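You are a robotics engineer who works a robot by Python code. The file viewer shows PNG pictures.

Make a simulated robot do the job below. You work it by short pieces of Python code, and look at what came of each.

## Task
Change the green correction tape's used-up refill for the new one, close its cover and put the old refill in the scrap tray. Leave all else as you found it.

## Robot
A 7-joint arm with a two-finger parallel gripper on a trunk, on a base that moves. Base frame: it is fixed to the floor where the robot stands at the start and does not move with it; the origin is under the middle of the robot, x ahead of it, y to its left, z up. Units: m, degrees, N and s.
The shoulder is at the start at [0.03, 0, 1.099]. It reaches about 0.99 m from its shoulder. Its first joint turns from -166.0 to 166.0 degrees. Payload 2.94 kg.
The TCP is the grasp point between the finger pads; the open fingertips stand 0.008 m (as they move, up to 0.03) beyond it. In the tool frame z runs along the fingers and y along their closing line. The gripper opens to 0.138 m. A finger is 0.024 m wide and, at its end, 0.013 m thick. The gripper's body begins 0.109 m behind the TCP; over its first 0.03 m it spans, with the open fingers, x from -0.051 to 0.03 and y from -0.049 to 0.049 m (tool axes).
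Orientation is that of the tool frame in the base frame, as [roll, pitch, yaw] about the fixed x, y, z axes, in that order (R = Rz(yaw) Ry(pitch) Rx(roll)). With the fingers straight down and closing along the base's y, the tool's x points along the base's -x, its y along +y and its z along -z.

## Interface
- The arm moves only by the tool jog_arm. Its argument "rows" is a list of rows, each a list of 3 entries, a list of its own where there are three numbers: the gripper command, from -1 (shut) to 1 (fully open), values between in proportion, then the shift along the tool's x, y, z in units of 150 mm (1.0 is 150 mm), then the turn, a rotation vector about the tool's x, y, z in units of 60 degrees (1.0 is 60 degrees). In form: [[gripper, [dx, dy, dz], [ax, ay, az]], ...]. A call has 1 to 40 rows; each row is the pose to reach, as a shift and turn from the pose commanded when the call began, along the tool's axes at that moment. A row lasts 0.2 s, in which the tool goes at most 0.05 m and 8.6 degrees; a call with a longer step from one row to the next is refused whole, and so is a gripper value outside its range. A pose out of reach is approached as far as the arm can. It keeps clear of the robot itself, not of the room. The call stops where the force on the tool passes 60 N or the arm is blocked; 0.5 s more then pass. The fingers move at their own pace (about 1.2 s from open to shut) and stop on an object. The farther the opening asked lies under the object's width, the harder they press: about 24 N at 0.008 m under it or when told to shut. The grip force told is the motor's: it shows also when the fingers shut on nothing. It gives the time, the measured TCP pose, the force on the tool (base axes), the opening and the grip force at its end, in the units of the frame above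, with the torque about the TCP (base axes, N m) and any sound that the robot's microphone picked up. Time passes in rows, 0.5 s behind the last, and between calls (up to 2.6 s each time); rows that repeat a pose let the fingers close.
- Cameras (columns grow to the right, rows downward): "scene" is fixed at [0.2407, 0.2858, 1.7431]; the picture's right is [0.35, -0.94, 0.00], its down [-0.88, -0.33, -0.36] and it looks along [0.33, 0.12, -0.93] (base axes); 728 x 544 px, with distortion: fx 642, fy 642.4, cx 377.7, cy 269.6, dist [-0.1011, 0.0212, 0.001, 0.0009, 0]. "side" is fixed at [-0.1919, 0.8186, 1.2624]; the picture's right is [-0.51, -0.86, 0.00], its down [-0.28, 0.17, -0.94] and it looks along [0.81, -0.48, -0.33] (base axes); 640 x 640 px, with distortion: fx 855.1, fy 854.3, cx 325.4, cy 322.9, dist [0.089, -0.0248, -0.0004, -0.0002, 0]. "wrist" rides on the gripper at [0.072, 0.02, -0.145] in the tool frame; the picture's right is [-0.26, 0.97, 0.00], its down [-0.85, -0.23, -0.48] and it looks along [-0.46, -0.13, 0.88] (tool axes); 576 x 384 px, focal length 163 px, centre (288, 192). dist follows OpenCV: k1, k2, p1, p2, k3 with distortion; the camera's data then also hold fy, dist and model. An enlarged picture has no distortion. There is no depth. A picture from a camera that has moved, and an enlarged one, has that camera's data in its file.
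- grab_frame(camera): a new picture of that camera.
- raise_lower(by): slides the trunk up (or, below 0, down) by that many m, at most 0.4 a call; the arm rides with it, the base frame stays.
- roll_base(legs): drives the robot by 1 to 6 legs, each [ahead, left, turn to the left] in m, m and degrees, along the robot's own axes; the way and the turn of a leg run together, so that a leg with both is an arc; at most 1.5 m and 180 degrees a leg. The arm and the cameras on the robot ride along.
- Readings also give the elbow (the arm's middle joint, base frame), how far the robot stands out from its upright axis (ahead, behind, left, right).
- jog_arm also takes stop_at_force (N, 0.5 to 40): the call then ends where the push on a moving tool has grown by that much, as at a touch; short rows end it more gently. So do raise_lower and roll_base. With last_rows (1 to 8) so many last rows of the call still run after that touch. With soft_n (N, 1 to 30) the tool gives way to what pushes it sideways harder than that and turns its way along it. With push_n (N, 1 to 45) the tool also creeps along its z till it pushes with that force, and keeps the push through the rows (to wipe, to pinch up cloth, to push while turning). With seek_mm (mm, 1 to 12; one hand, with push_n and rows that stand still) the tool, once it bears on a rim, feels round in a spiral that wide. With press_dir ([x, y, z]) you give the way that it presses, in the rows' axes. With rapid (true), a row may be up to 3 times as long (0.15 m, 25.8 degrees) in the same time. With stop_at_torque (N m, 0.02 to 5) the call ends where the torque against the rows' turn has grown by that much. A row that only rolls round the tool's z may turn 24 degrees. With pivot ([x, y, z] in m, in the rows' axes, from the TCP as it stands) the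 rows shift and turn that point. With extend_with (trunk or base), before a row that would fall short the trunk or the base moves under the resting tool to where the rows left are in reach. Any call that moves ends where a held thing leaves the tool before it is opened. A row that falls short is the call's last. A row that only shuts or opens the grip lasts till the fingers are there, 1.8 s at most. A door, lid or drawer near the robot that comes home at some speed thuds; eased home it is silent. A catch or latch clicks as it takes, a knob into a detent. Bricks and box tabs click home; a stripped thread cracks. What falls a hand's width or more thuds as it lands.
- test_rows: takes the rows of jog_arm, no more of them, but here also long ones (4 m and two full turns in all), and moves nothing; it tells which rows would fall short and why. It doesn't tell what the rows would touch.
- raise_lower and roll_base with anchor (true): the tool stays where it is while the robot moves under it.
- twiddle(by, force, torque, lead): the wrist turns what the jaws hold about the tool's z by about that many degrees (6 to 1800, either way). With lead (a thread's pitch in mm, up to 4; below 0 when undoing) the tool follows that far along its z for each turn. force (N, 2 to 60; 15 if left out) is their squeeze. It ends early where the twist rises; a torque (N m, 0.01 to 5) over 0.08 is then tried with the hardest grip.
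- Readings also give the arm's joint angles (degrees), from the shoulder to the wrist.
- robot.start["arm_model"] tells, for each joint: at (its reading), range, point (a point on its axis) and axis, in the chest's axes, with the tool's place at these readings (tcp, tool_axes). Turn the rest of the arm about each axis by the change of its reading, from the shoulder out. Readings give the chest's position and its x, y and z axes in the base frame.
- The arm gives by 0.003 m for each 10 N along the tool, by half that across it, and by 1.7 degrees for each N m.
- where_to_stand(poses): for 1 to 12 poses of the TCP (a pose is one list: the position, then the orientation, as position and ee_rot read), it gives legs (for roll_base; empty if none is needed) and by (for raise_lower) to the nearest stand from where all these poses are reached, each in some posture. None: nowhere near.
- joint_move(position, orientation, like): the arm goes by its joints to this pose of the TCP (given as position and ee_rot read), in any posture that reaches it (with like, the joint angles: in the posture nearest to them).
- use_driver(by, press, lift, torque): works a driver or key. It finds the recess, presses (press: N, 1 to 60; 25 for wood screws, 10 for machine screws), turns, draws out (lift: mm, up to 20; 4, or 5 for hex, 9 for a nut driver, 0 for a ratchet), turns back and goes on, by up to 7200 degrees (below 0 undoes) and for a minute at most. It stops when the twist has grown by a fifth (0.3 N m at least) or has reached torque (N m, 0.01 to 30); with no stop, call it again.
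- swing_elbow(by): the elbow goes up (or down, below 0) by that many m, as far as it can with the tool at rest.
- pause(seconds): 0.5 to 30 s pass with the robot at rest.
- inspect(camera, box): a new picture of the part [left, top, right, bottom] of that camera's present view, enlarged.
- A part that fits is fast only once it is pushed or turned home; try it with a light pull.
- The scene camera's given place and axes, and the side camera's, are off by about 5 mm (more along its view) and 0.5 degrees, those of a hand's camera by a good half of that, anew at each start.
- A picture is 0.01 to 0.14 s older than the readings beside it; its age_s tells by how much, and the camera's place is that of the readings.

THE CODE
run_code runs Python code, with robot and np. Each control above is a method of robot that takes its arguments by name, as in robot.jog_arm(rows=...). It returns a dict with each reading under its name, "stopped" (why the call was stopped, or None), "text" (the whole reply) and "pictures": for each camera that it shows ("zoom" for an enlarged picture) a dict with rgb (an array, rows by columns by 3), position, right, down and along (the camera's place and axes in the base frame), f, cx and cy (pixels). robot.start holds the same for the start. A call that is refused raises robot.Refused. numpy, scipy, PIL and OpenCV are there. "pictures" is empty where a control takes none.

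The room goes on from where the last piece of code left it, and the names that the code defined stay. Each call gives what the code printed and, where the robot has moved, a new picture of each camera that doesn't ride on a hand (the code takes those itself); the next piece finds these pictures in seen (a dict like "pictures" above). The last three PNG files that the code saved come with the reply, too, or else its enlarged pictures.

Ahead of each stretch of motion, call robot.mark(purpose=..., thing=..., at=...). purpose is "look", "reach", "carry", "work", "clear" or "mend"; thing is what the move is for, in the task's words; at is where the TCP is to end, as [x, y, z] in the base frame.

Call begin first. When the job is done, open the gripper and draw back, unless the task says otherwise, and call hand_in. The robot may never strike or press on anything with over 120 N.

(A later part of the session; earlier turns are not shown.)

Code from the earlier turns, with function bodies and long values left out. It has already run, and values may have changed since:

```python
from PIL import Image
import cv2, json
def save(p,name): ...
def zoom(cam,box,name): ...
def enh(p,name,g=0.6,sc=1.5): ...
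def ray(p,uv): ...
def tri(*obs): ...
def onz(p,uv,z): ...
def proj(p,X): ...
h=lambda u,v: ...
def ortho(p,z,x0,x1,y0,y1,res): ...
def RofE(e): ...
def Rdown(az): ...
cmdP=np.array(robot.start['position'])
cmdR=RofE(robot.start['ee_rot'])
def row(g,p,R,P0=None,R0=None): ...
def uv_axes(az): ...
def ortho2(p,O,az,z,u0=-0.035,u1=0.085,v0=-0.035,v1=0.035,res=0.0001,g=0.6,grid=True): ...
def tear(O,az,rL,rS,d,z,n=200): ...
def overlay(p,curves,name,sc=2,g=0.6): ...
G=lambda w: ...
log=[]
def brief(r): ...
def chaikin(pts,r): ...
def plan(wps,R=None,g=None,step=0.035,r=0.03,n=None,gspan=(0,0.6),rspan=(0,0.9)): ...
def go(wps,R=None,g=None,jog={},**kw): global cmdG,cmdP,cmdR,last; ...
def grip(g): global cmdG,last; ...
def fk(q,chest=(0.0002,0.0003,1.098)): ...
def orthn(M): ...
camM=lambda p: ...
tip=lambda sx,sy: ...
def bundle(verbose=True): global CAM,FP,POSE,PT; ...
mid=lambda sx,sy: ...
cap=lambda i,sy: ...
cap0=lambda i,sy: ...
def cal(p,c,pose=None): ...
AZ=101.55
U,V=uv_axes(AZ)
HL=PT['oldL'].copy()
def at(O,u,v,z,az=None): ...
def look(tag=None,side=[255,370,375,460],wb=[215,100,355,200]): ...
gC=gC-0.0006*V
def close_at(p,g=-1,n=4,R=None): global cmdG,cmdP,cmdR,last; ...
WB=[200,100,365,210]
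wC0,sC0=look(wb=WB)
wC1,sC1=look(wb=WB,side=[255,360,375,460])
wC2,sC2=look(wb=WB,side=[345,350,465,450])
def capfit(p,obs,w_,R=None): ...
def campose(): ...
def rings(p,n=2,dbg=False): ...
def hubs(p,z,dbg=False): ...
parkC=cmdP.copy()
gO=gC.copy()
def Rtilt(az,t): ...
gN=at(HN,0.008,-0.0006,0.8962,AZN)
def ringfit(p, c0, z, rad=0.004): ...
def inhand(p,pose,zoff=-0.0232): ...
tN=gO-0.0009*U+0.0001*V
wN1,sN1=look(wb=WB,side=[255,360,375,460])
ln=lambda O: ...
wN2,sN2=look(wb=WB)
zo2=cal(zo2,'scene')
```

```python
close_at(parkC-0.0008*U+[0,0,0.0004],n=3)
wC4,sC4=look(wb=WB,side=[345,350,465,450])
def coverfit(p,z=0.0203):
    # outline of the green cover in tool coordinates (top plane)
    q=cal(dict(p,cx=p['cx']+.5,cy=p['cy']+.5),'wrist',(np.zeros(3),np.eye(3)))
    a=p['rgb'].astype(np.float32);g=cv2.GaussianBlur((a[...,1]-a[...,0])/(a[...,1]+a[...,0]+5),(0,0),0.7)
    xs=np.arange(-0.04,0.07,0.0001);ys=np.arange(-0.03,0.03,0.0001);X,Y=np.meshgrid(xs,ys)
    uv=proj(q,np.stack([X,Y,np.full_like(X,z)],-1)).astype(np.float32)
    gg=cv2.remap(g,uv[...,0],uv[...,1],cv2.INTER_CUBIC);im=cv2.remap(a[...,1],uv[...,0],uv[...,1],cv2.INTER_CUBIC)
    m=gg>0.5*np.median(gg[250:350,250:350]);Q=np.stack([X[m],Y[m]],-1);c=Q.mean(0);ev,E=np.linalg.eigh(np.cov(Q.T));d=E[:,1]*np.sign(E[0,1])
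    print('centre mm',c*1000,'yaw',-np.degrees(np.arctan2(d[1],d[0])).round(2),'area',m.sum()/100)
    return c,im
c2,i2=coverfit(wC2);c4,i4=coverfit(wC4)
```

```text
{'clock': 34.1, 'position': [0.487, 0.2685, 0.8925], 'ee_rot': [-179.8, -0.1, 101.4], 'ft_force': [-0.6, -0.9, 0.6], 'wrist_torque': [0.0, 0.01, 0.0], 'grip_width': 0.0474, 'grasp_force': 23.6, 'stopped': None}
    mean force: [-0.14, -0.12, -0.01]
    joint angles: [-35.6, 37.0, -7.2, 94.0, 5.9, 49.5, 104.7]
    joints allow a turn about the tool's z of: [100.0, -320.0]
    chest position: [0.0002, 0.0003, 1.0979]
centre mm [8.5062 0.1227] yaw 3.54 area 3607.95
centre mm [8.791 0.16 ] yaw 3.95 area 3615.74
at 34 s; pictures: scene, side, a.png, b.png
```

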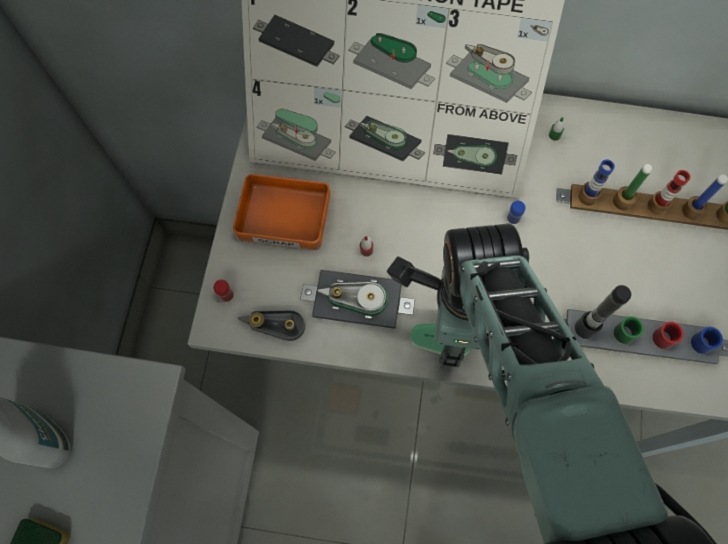

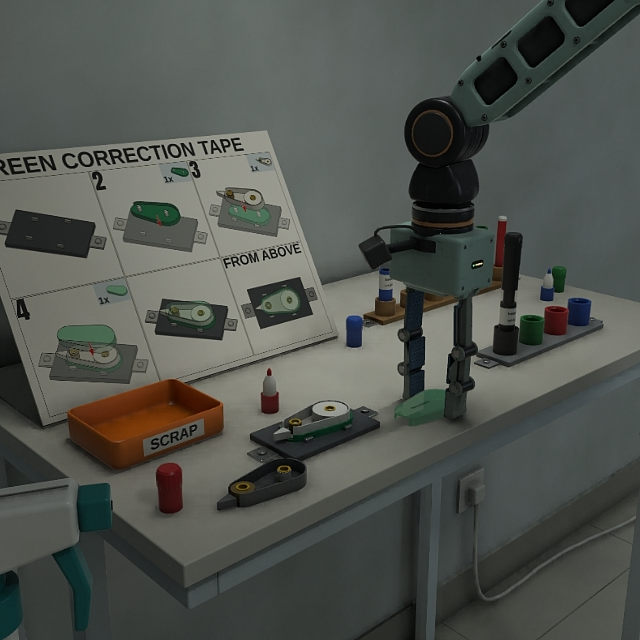

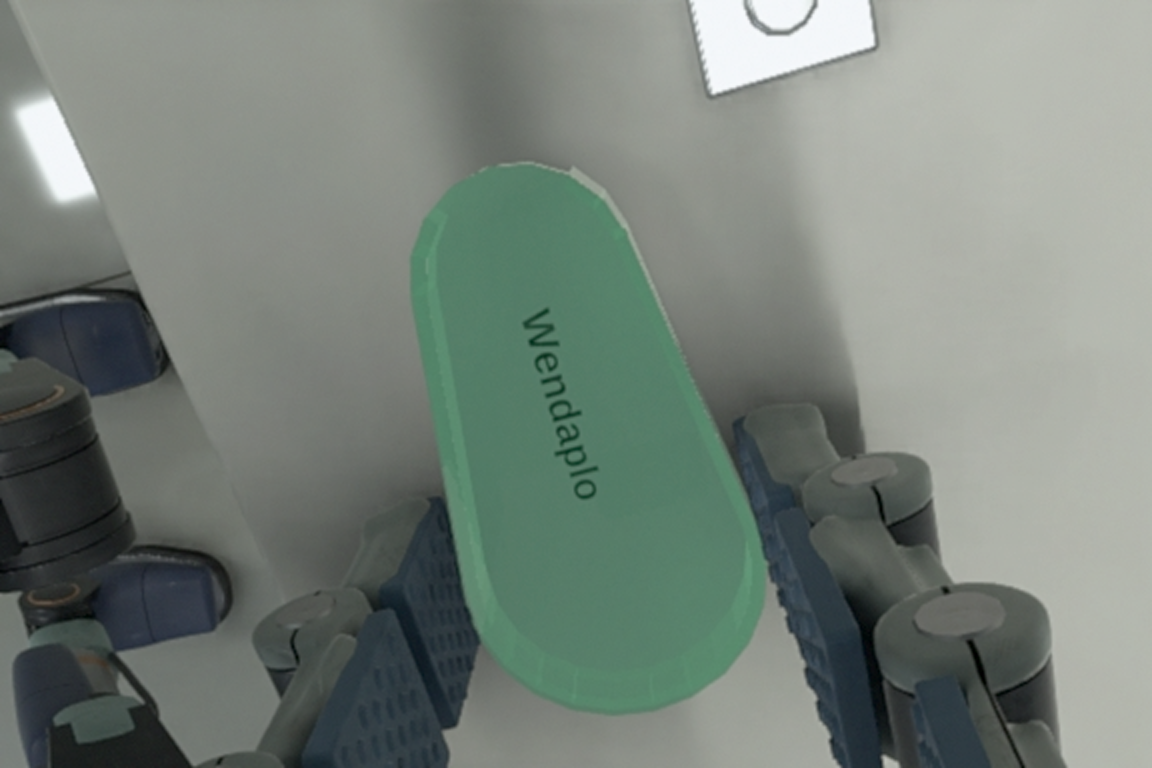

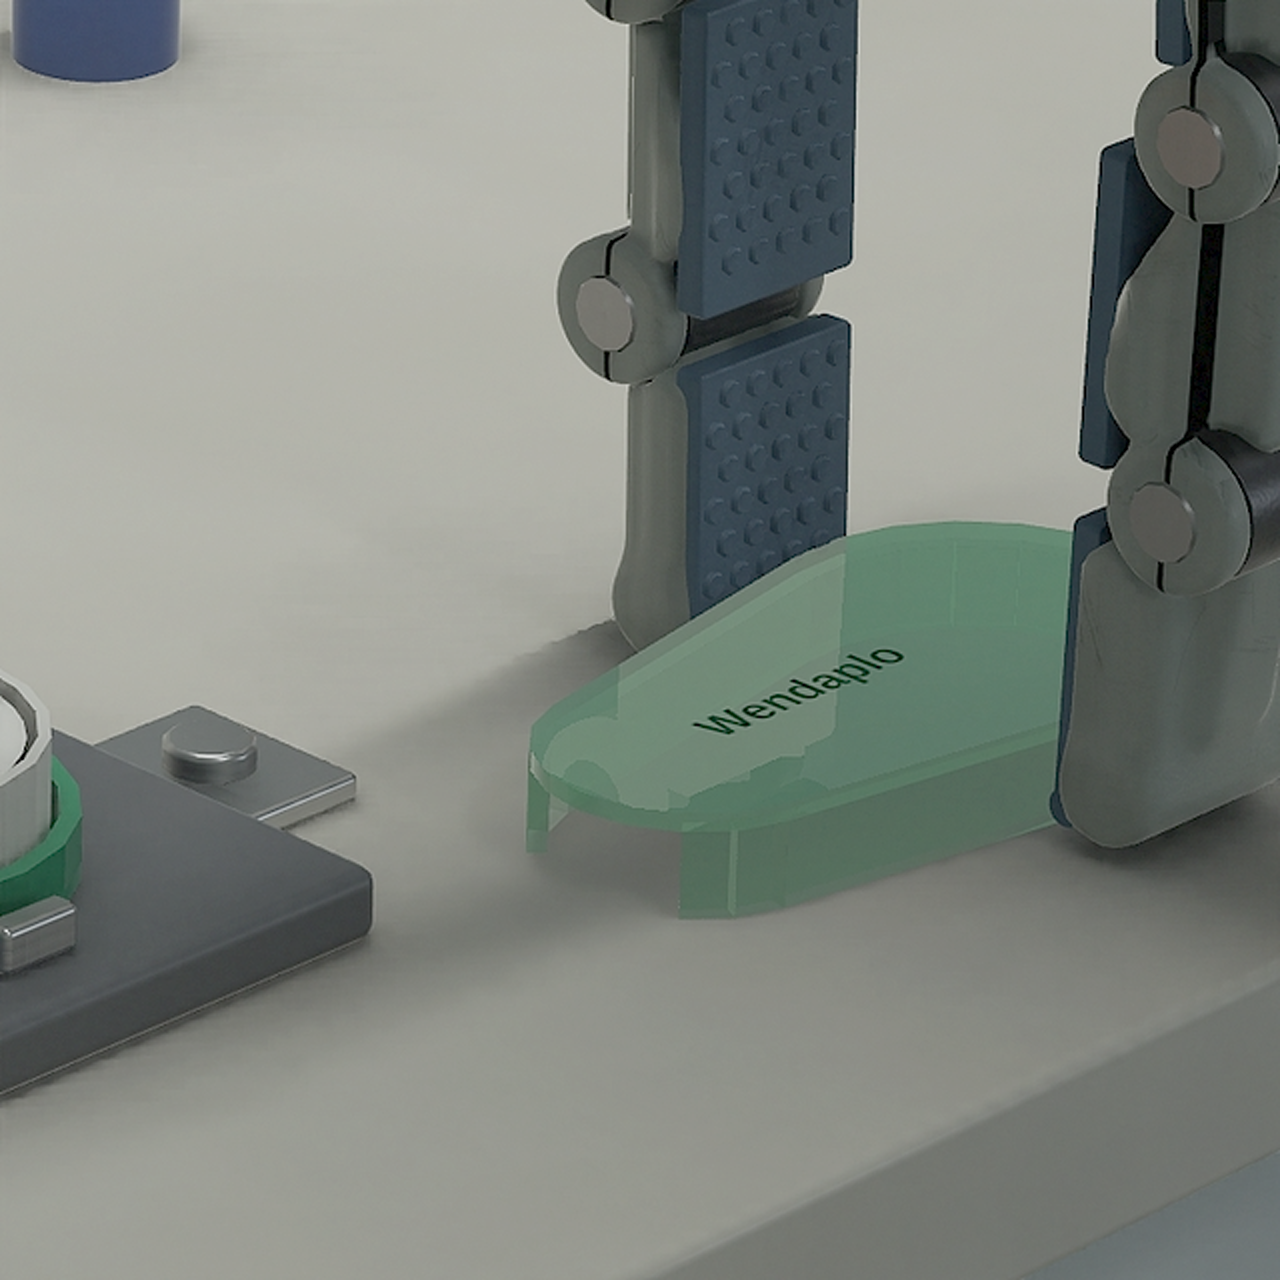

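```python
tC=gC.copy();tC[2]=0.9070
robot.mark(purpose='carry',thing='cover of the green correction tape',at=tC.tolist())
go([np.r_[cmdP[:2],0.930],np.r_[tC[:2],0.934],tC+[0,0,0.012]],Rdown(AZ-0.35),r=0.022,step=0.028)
wC5,sC5=look(wb=WB,side=[255,360,375,460])
overlay(sC5,[tear(HL,AZ,0.024,0.016,0.048,z) for z in (0.8863+0.012,0.8753+0.012,0.8753)],'b.png')
# hand offset against the first grip, from the fixture plate in the wrist pictures
def plateshift(pa,pb,z=0.870):
    kw=dict(u0=-0.062,u1=0.088,v0=-0.042,v1=0.042,res=0.0002,grid=False,g=0.7)
    A=cv2.cvtColor(ortho2(pa,HL,AZ,z,**kw),cv2.COLOR_RGB2GRAY);B=cv2.cvtColor(ortho2(pb,HL,AZ,z,**kw),cv2.COLOR_RGB2GRAY)
    return A,B
def feat(p,uv0,z,half=0.006):
    O=at(HL,uv0[0],uv0[1],z);im=ortho2(p,O,AZ,z,-half,half,-half,half,0.0001,g=1,grid=False).astype(np.float32).mean(2);return im
def fshift(pa,pb,uv0,z):
    A=feat(pa,uv0,z,0.005);B=feat(pb,uv0,z,0.008);m=cv2.matchTemplate(B,A,cv2.TM_CCOEFF_NORMED);_,mx,_,l=cv2.minMaxLoc(m)
    return -(l[0]-30)/10,-(l[1]-30)/10,round(mx,2)
FE={'cornerNL':((0.080,-0.035),0.8668),'clipFS':((0.048,0.020),0.872),'tabL':((0.081,-0.012),0.868)}
for n,(uv0,z) in FE.items(): print(n,fshift(wC0,wC5,uv0,z),fshift(wC0,wC1,uv0,z))
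```

```text
{'clock': 36.5, 'position': [0.503, 0.3996, 0.9182], 'ee_rot': [-179.8, -0.1, 101.4], 'ft_force': [0.0, -0.1, 0.5], 'wrist_torque': [0.02, -0.02, 0.02], 'grip_width': 0.0474, 'grasp_force': 23.2, 'stopped': None}
    joint angles: [-44.0, 48.1, -6.8, 68.2, 5.8, 64.1, 115.5]
    joints allow a turn about the tool's z of: [70.0, -320.0]
    chest position: [0.0002, 0.0003, 1.0979]
    err mm [ 0.2611 -1.3045 -0.8   ]
cornerNL (0.6, 0.9, 0.99) (-0.1, -0.2, 1.0)
clipFS (0.1, 0.8, 0.99) (-0.4, -0.5, 0.99)
tabL (0.4, 0.9, 0.99) (-0.2, -0.3, 0.99)
at 36 s; pictures: scene, side, a.png, b.png
```

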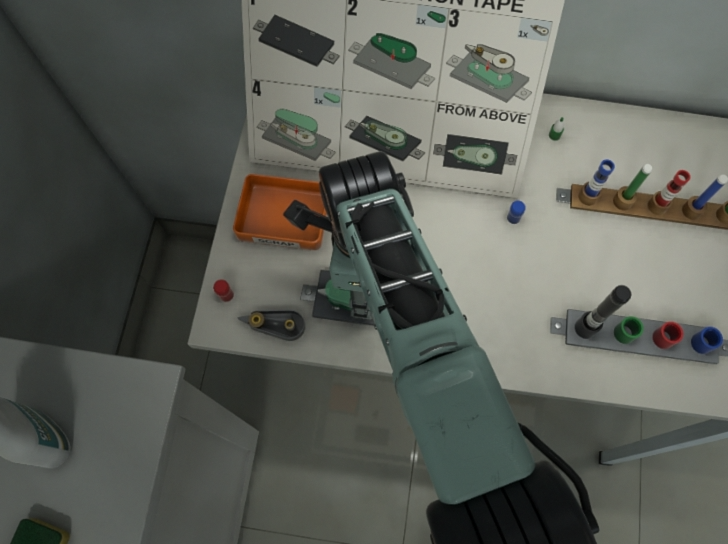

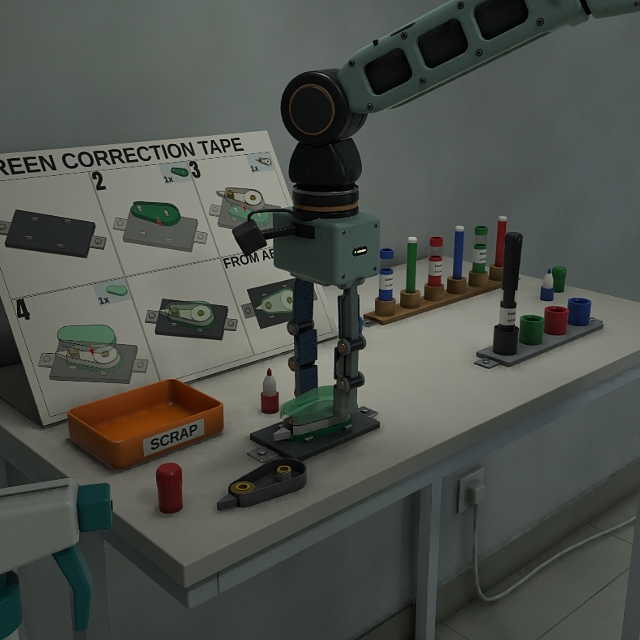

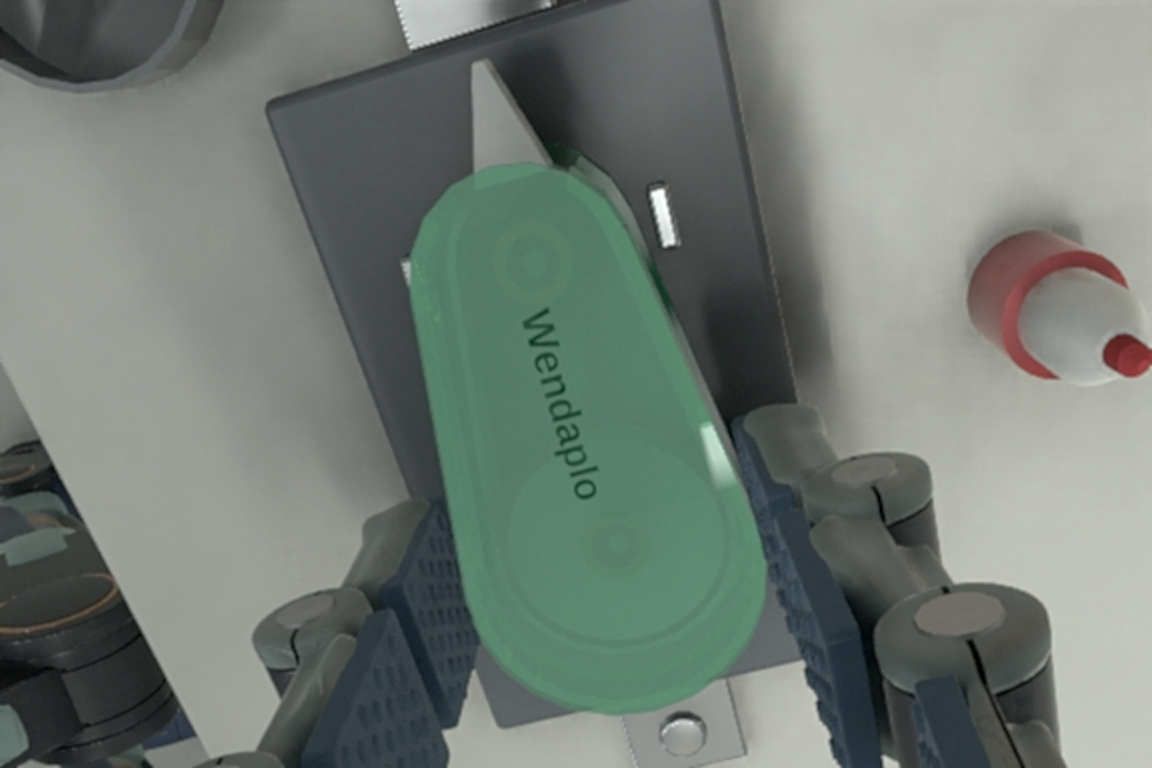

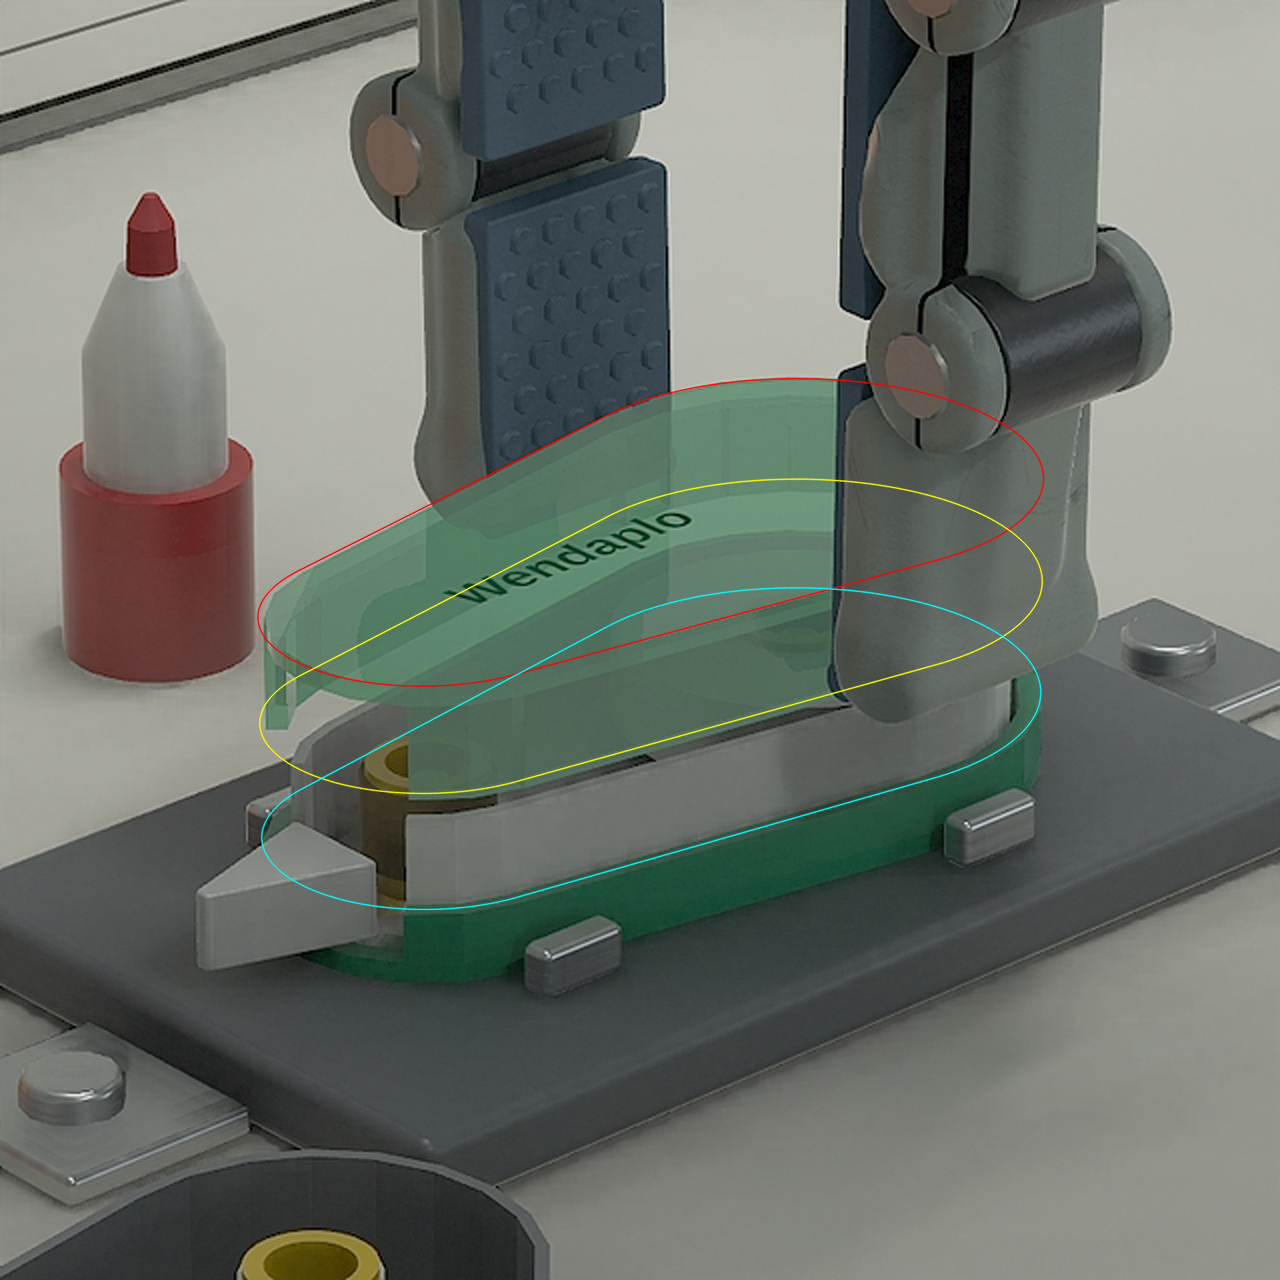

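```python
FE.update(cornerNR=((-0.040,-0.035),0.8668),tabR=((-0.041,0.012),0.866))
for n,(uv0,z) in FE.items(): print(n,fshift(wC0,wC5,uv0,z),fshift(wC1,wC5,uv0,z))
print('scrR',fshift(wC1,wC5,(-0.052,0),0.865))
dz=cmdP[2]-gC[2]
def fshift2(pa,pb,uv0,za,zb):
    A=feat(pa,uv0,za,0.004);B=feat(pb,uv0,zb,0.007);m=cv2.matchTemplate(B,A,cv2.TM_CCOEFF_NORMED);_,mx,_,l=cv2.minMaxLoc(m)
    return -(l[0]-30)/10,-(l[1]-30)/10,round(mx,2)
for u in (0.041,0.019): print('text',u,fshift2(wC0,wC5,(u,0),0.8863,0.8863+dz-0.0001))
print('far edge L',fshift2(wC0,wC5,(-0.018,0.015),0.8863,0.8863+dz),fshift2(wC0,wC5,(-0.018,-0.015),0.8863,0.8863+dz))
```

```text
cornerNL (0.6, 0.9, 0.99) (0.8, 1.1, 0.99)
clipFS (0.1, 0.8, 0.99) (0.5, 1.3, 0.99)
tabL (0.4, 0.9, 0.99) (0.6, 1.2, 0.99)
cornerNR (-3.0, -3.0, 0.16) (0.0, 1.0, 1.0)
tabR (-0.2, 0.1, 0.98) (0.6, 1.4, 0.76)
scrR (1.7, 0.2, 0.49)
text 0.041 (0.4, 0.1, 0.98)
text 0.019 (0.4, 0.0, 0.99)
far edge L (3.0, 2.6, 0.92) (2.6, -2.5, 0.91)
at 36 s; pictures: none, as the robot has not moved
```

```python
tC=tC+0.0006*V
robot.mark(purpose='work',thing='cover of the green correction tape',at=tC.tolist())
Rc=Rdown(AZ-0.55)
rows=[row(-1,tC+[0,0,d],Rc) for d in (0.011,0.009,0.007,0.0045,0.002,0.0,-0.0015)]
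last=robot.jog_arm(rows=rows,stop_at_force=6);log.append(last);brief(last)
cmdP=tC-[0,0,0.0015];cmdR=Rc
print(fk(last['joint angles']))
wC6,sC6=look(wb=WB)
overlay(sC6,[tear(HL,AZ,0.024,0.016,0.048,z) for z in (0.8863,)],'b.png')
```

```text
{'clock': 38.1, 'position': [0.503, 0.4009, 0.9146], 'ee_rot': [-179.8, 0.0, 100.9], 'ft_force': [-0.3, 0.1, 0.3], 'wrist_torque': [-0.05, 0.04, 0.0], 'grip_width': 0.0474, 'grasp_force': 24.2, 'stopped': "stopped in row 5: the force on the tool changed by as much as was asked; the commanded pose now lies on the row's line, as far along as the tool got"}
    joint angles: [-44.0, 48.5, -6.9, 68.2, 5.9, 63.8, 115.9]
    joints allow a turn about the tool's z of: [70.0, -320.0]
    chest position: [0.0002, 0.0003, 1.0979]
    stopped in row 5: the force on the tool changed by as much as was asked; the commanded pose now lies on the row's line, as far along as the tool got
(array([0.5031, 0.4001, 0.9141]), array([-179.7773,   -0.0366,  100.8885]))
at 38 s; pictures: scene, side, a.png, b.png
```

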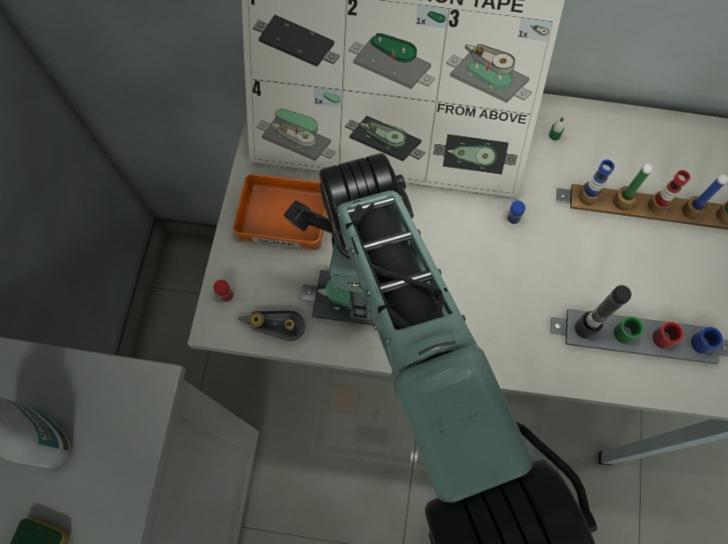

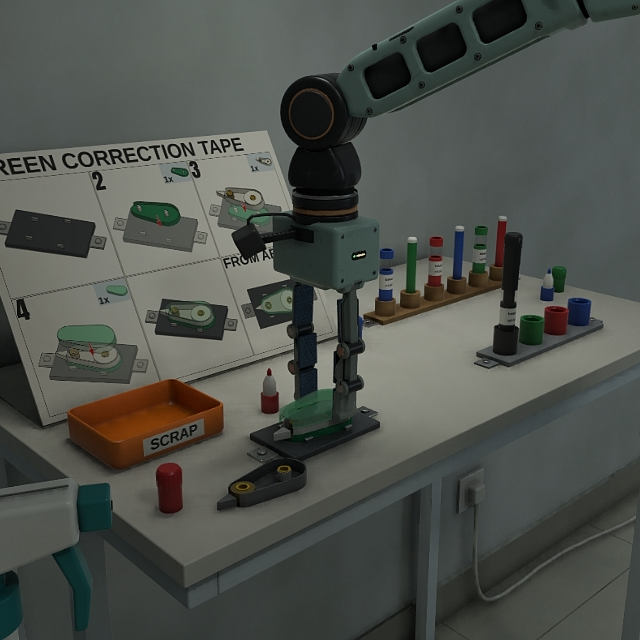

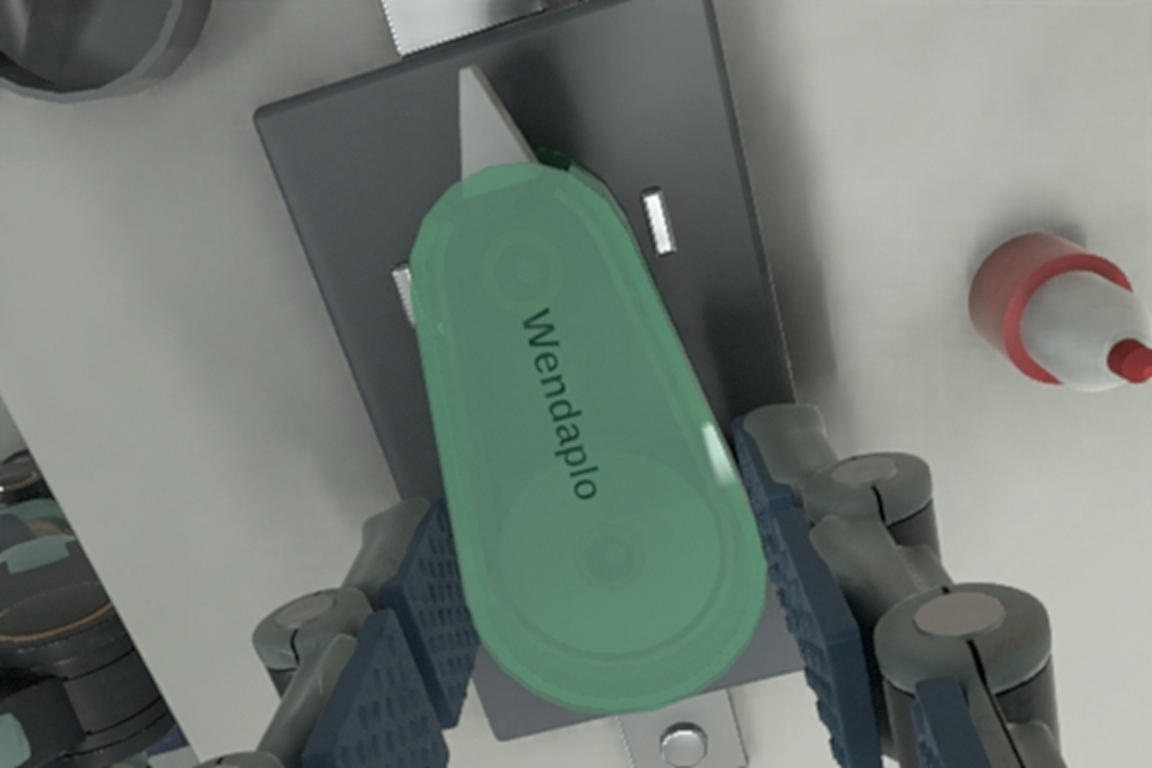

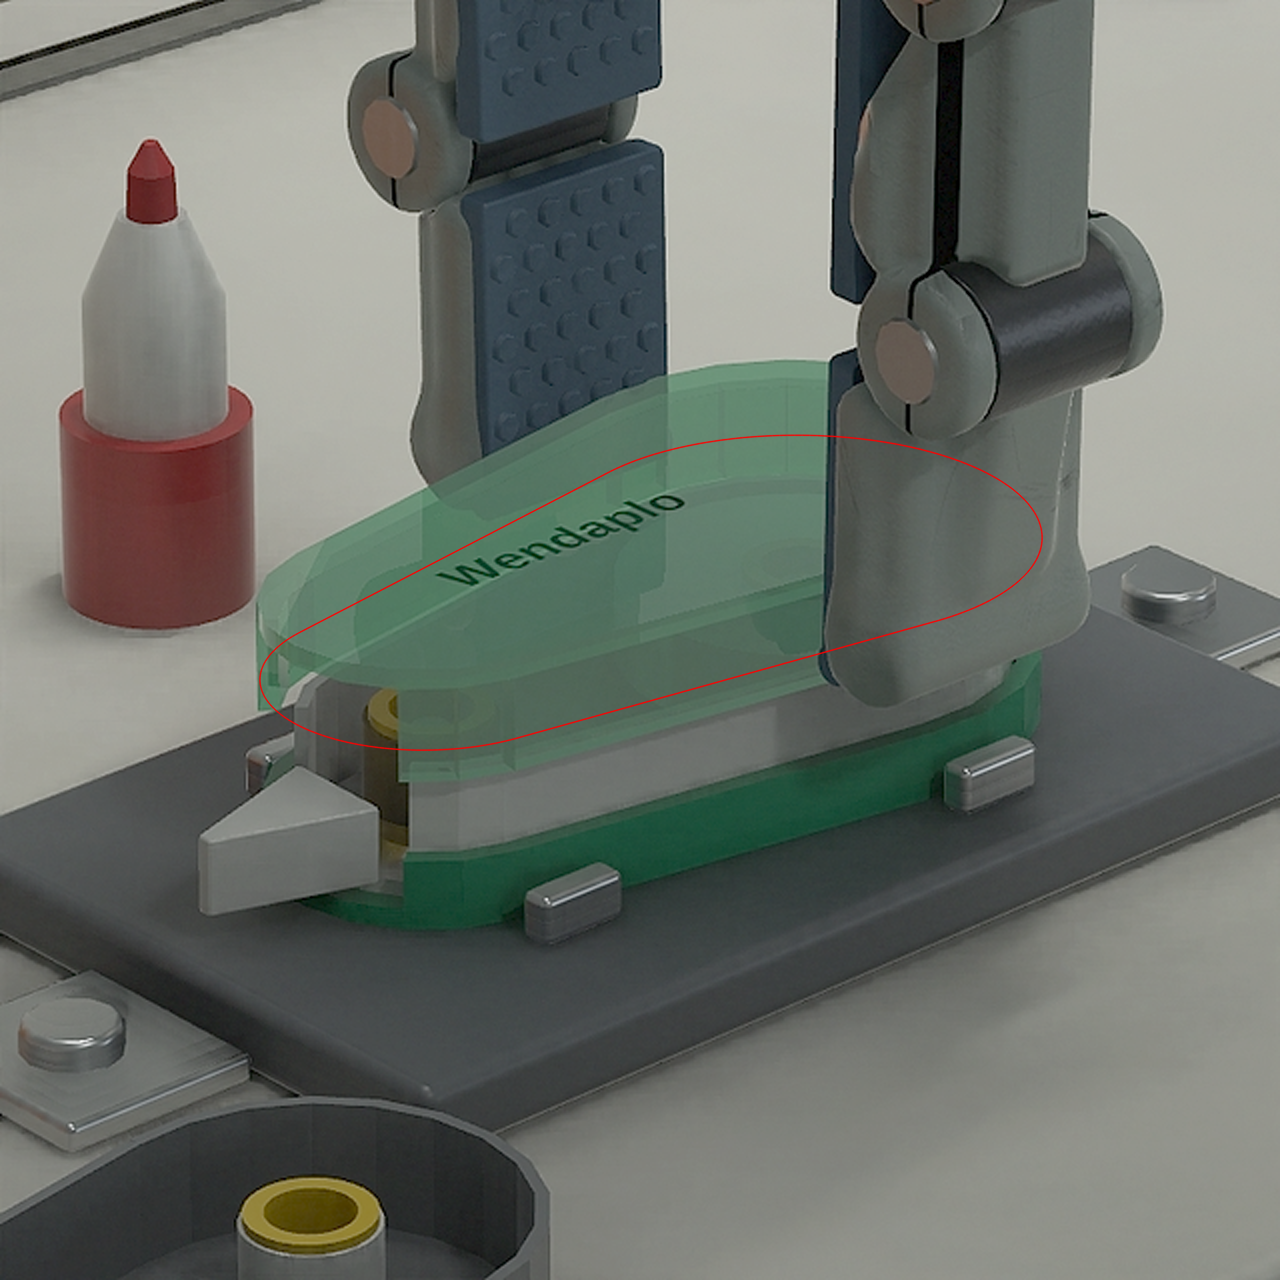

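```python
cmdP=tC.copy();cmdP[2]=0.9147
def recal(p,pose): return cal(dict(p,cx=p['cx']+.5,cy=p['cy']+.5),'wrist',pose)
wC6=recal(wC6,(cmdP,cmdR))
for n,(uv0,z) in FE.items(): print(n,fshift(wC0,wC6,uv0,z),fshift(wC1,wC6,uv0,z),fshift(wC5,wC6,uv0,z))
dz=cmdP[2]-gC[2]
for u in (0.041,0.019): print('text',u,fshift2(wC0,wC6,(u,0),0.8863,0.8863+dz-0.0003))
wz=cal(zoom('wrist',[235,112,335,208],'c.png'),'wrist')
def draw(im,curves,u1=0.085,v1=0.035,res=0.0001):
    for c,col in zip(curves,[(255,0,0),(255,255,0),(0,255,255)]):
        q=np.stack([(u1-(c-HL)@U)/res,(v1-(c-HL)@V)/res],-1);cv2.polylines(im,[np.round(q*16).astype(np.int32)],False,col,1,cv2.LINE_AA,4)
    return im
im=ortho2(wz,HL,AZ,0.8833,grid=False,g=1).astype(float);gch=im.mean(2);lo,hi=np.percentile(gch[250:450,300:950],[1,99])
im=np.clip((gch-lo+10)/(hi-lo+25),0,1)*255;im=np.dstack([im]*3).astype(np.uint8).copy()
Image.fromarray(draw(im,[tear(HL,AZ,0.021,0.013,0.048,0.8833)])).save('a.png')
Image.fromarray(draw(ortho2(wz,HL,AZ,0.8863+dz-0.0003),[tear(HL,AZ,0.024,0.016,0.048,0.8833)])).save('b.png')
sz=cal(zoom('scene',[310,272,370,317],'c.png'),'scene')
overlay(sz,[tear(HL,AZ,0.024,0.016,0.048,0.8863+dz-0.0003)],'c.png')
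```

```text
cornerNL (0.2, 0.7, 0.99) (0.3, 1.0, 0.99) (-0.5, -0.1, 0.99)
clipFS (0.1, 0.5, 0.99) (0.5, 1.1, 0.99) (-0.1, -0.2, 0.99)
tabL (0.0, 0.7, 0.99) (0.3, 1.0, 0.99) (-0.4, -0.2, 0.99)
cornerNR (-3.0, -3.0, 0.67) (0.5, 1.5, 0.92) (0.9, 0.4, 0.89)
tabR (0.0, 0.4, 0.99) (0.9, 1.7, 0.77) (0.3, 0.3, 0.98)
text 0.041 (0.4, 0.8, 0.98)
text 0.019 (0.3, 0.6, 0.99)
at 38 s; pictures: a.png, b.png, c.png
```

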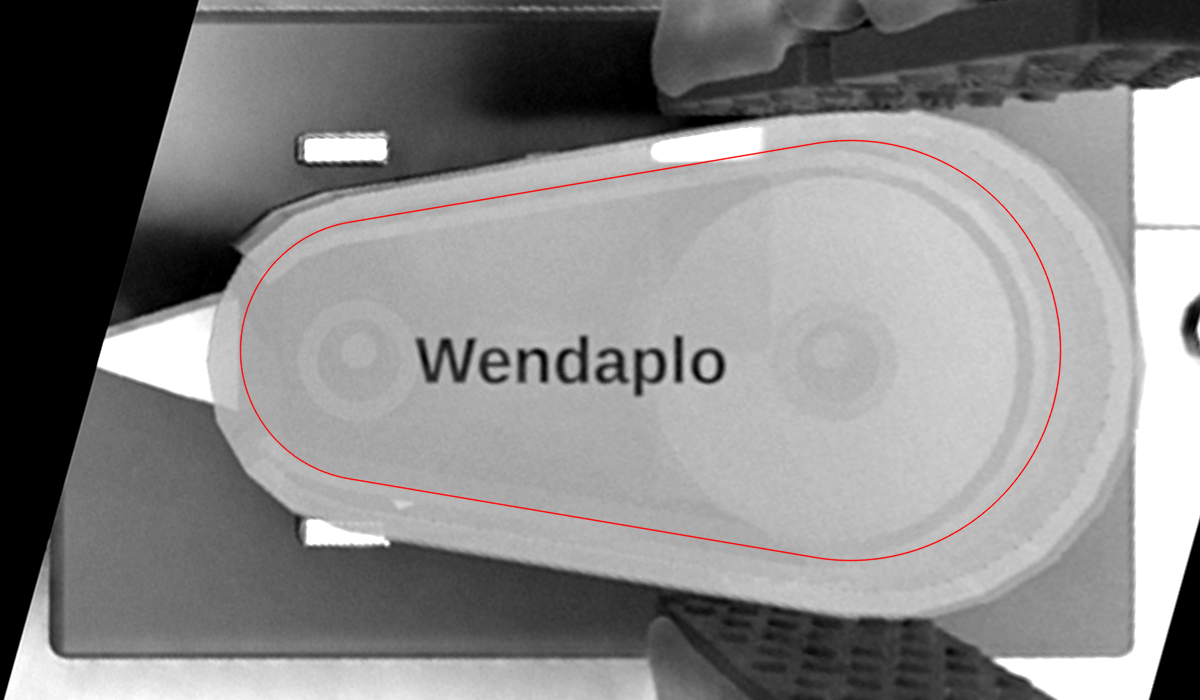

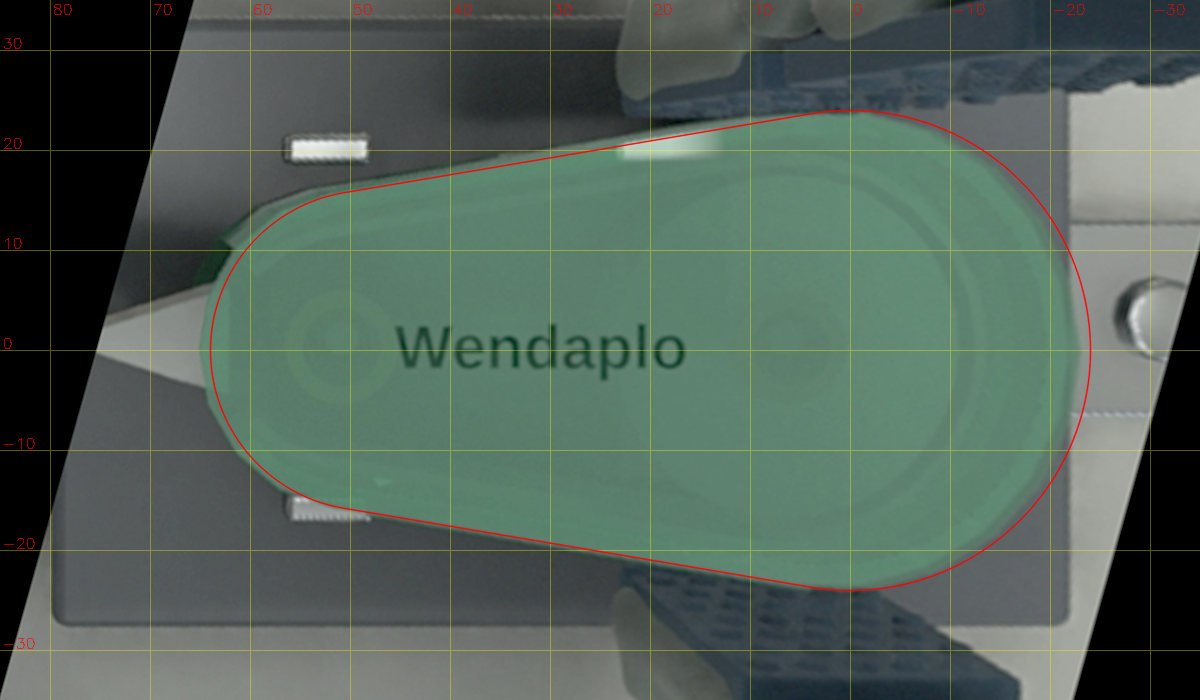

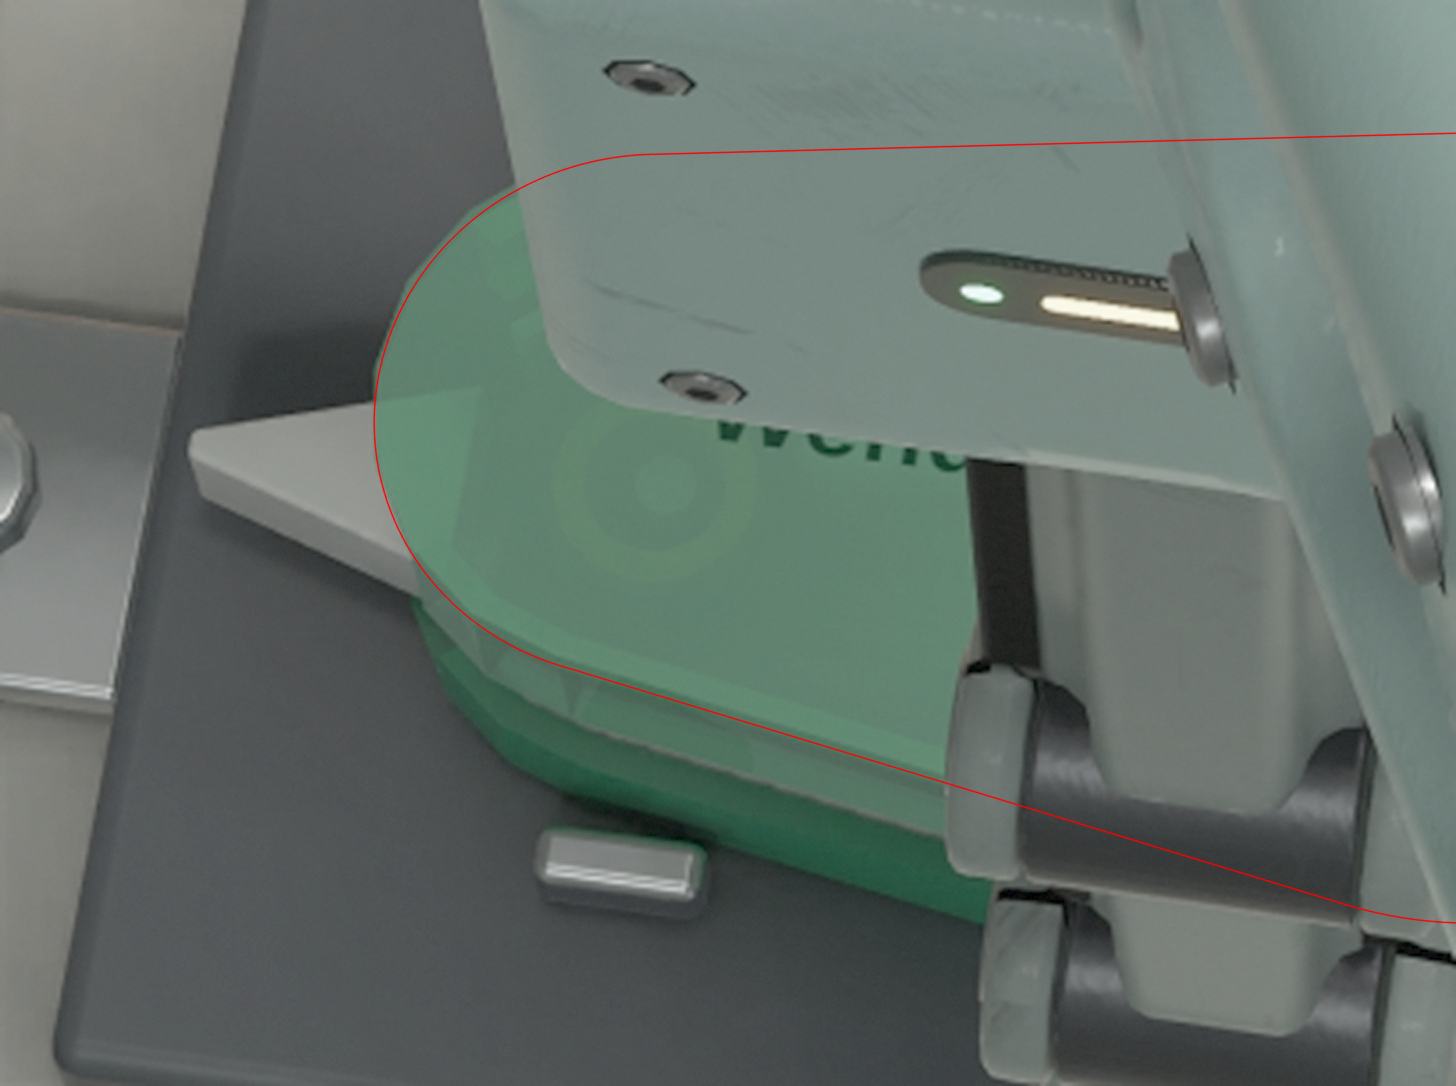

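```python
robot.mark(purpose='work',thing='cover of the green correction tape',at=(tC-0.0004*V).tolist())
rows=[row(-1,np.r_[(tC+dv*V-0.0001*U)[:2],z]) for dv,z in ((-0.0007,0.9150),(-0.0007,0.9140),(-0.0007,0.9120),(-0.0006,0.9100),(-0.0004,0.9080),(-0.0004,0.9065),(-0.0004,0.9055))]
last=robot.jog_arm(rows=rows,stop_at_force=6);log.append(last);brief(last)
cmdP=np.r_[(tC-0.0004*V-0.0001*U)[:2],0.9055]
print(fk(last['joint angles']))
wC7,sC7=look(wb=WB)
overlay(sC7,[tear(HL,AZ,0.024,0.016,0.048,z) for z in (0.8863,)],'b.png')
```

```text
Traceback (most recent call last):
  File "code31", line 3, in <module>
    rows=[row(-1,np.r_[(tC+dv*V-0.0001*U)[:2],z]) for dv,z in ((-0.0007,0.9150),(-0.0007,0.9140),(-0.0007,0.9120),(-0.0006,0.9100),(-0.0004,0.9080),(-0.0004,0.9065),(-0.0004,0.9055))]
          ~~~^^^^^^^^^^^^^^^^^^^^^^^^^^^^^^^^^^^^
TypeError: row() missing 1 required positional argument: 'R'
at 38 s; pictures: none, as the robot has not moved
```

```python
rows=[row(-1,np.r_[(tC+dv*V-0.0001*U)[:2],z],cmdR) for dv,z in ((-0.0007,0.9150),(-0.0007,0.9140),(-0.0007,0.9120),(-0.0006,0.9100),(-0.0004,0.9080),(-0.0004,0.9065),(-0.0004,0.9055))]
last=robot.jog_arm(rows=rows,stop_at_force=6);log.append(last);brief(last)
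cmdP=np.r_[(tC-0.0004*V-0.0001*U)[:2],0.9055]
print(fk(last['joint angles']))
wC7,sC7=look(wb=WB)
overlay(sC7,[tear(HL,AZ,0.024,0.016,0.048,z) for z in (0.8863,)],'b.png')
```

```text
{'clock': 39.9, 'position': [0.5027, 0.3996, 0.9063], 'ee_rot': [-179.9, -0.1, 100.9], 'ft_force': [-0.9, -0.9, 3.6], 'wrist_torque': [0.01, 0.04, 0.02], 'grip_width': 0.0474, 'grasp_force': 23.5, 'stopped': None}
    joint angles: [-44.0, 49.0, -6.8, 68.7, 6.1, 62.6, 115.8]
    joints allow a turn about the tool's z of: [70.0, -320.0]
    chest position: [-0.0001, 0.0001, 1.098]
    heard: snap
(array([0.5028, 0.4013, 0.9058]), array([-179.8822,   -0.2722,  100.9151]))
at 40 s; pictures: scene, side, a.png, b.png
```

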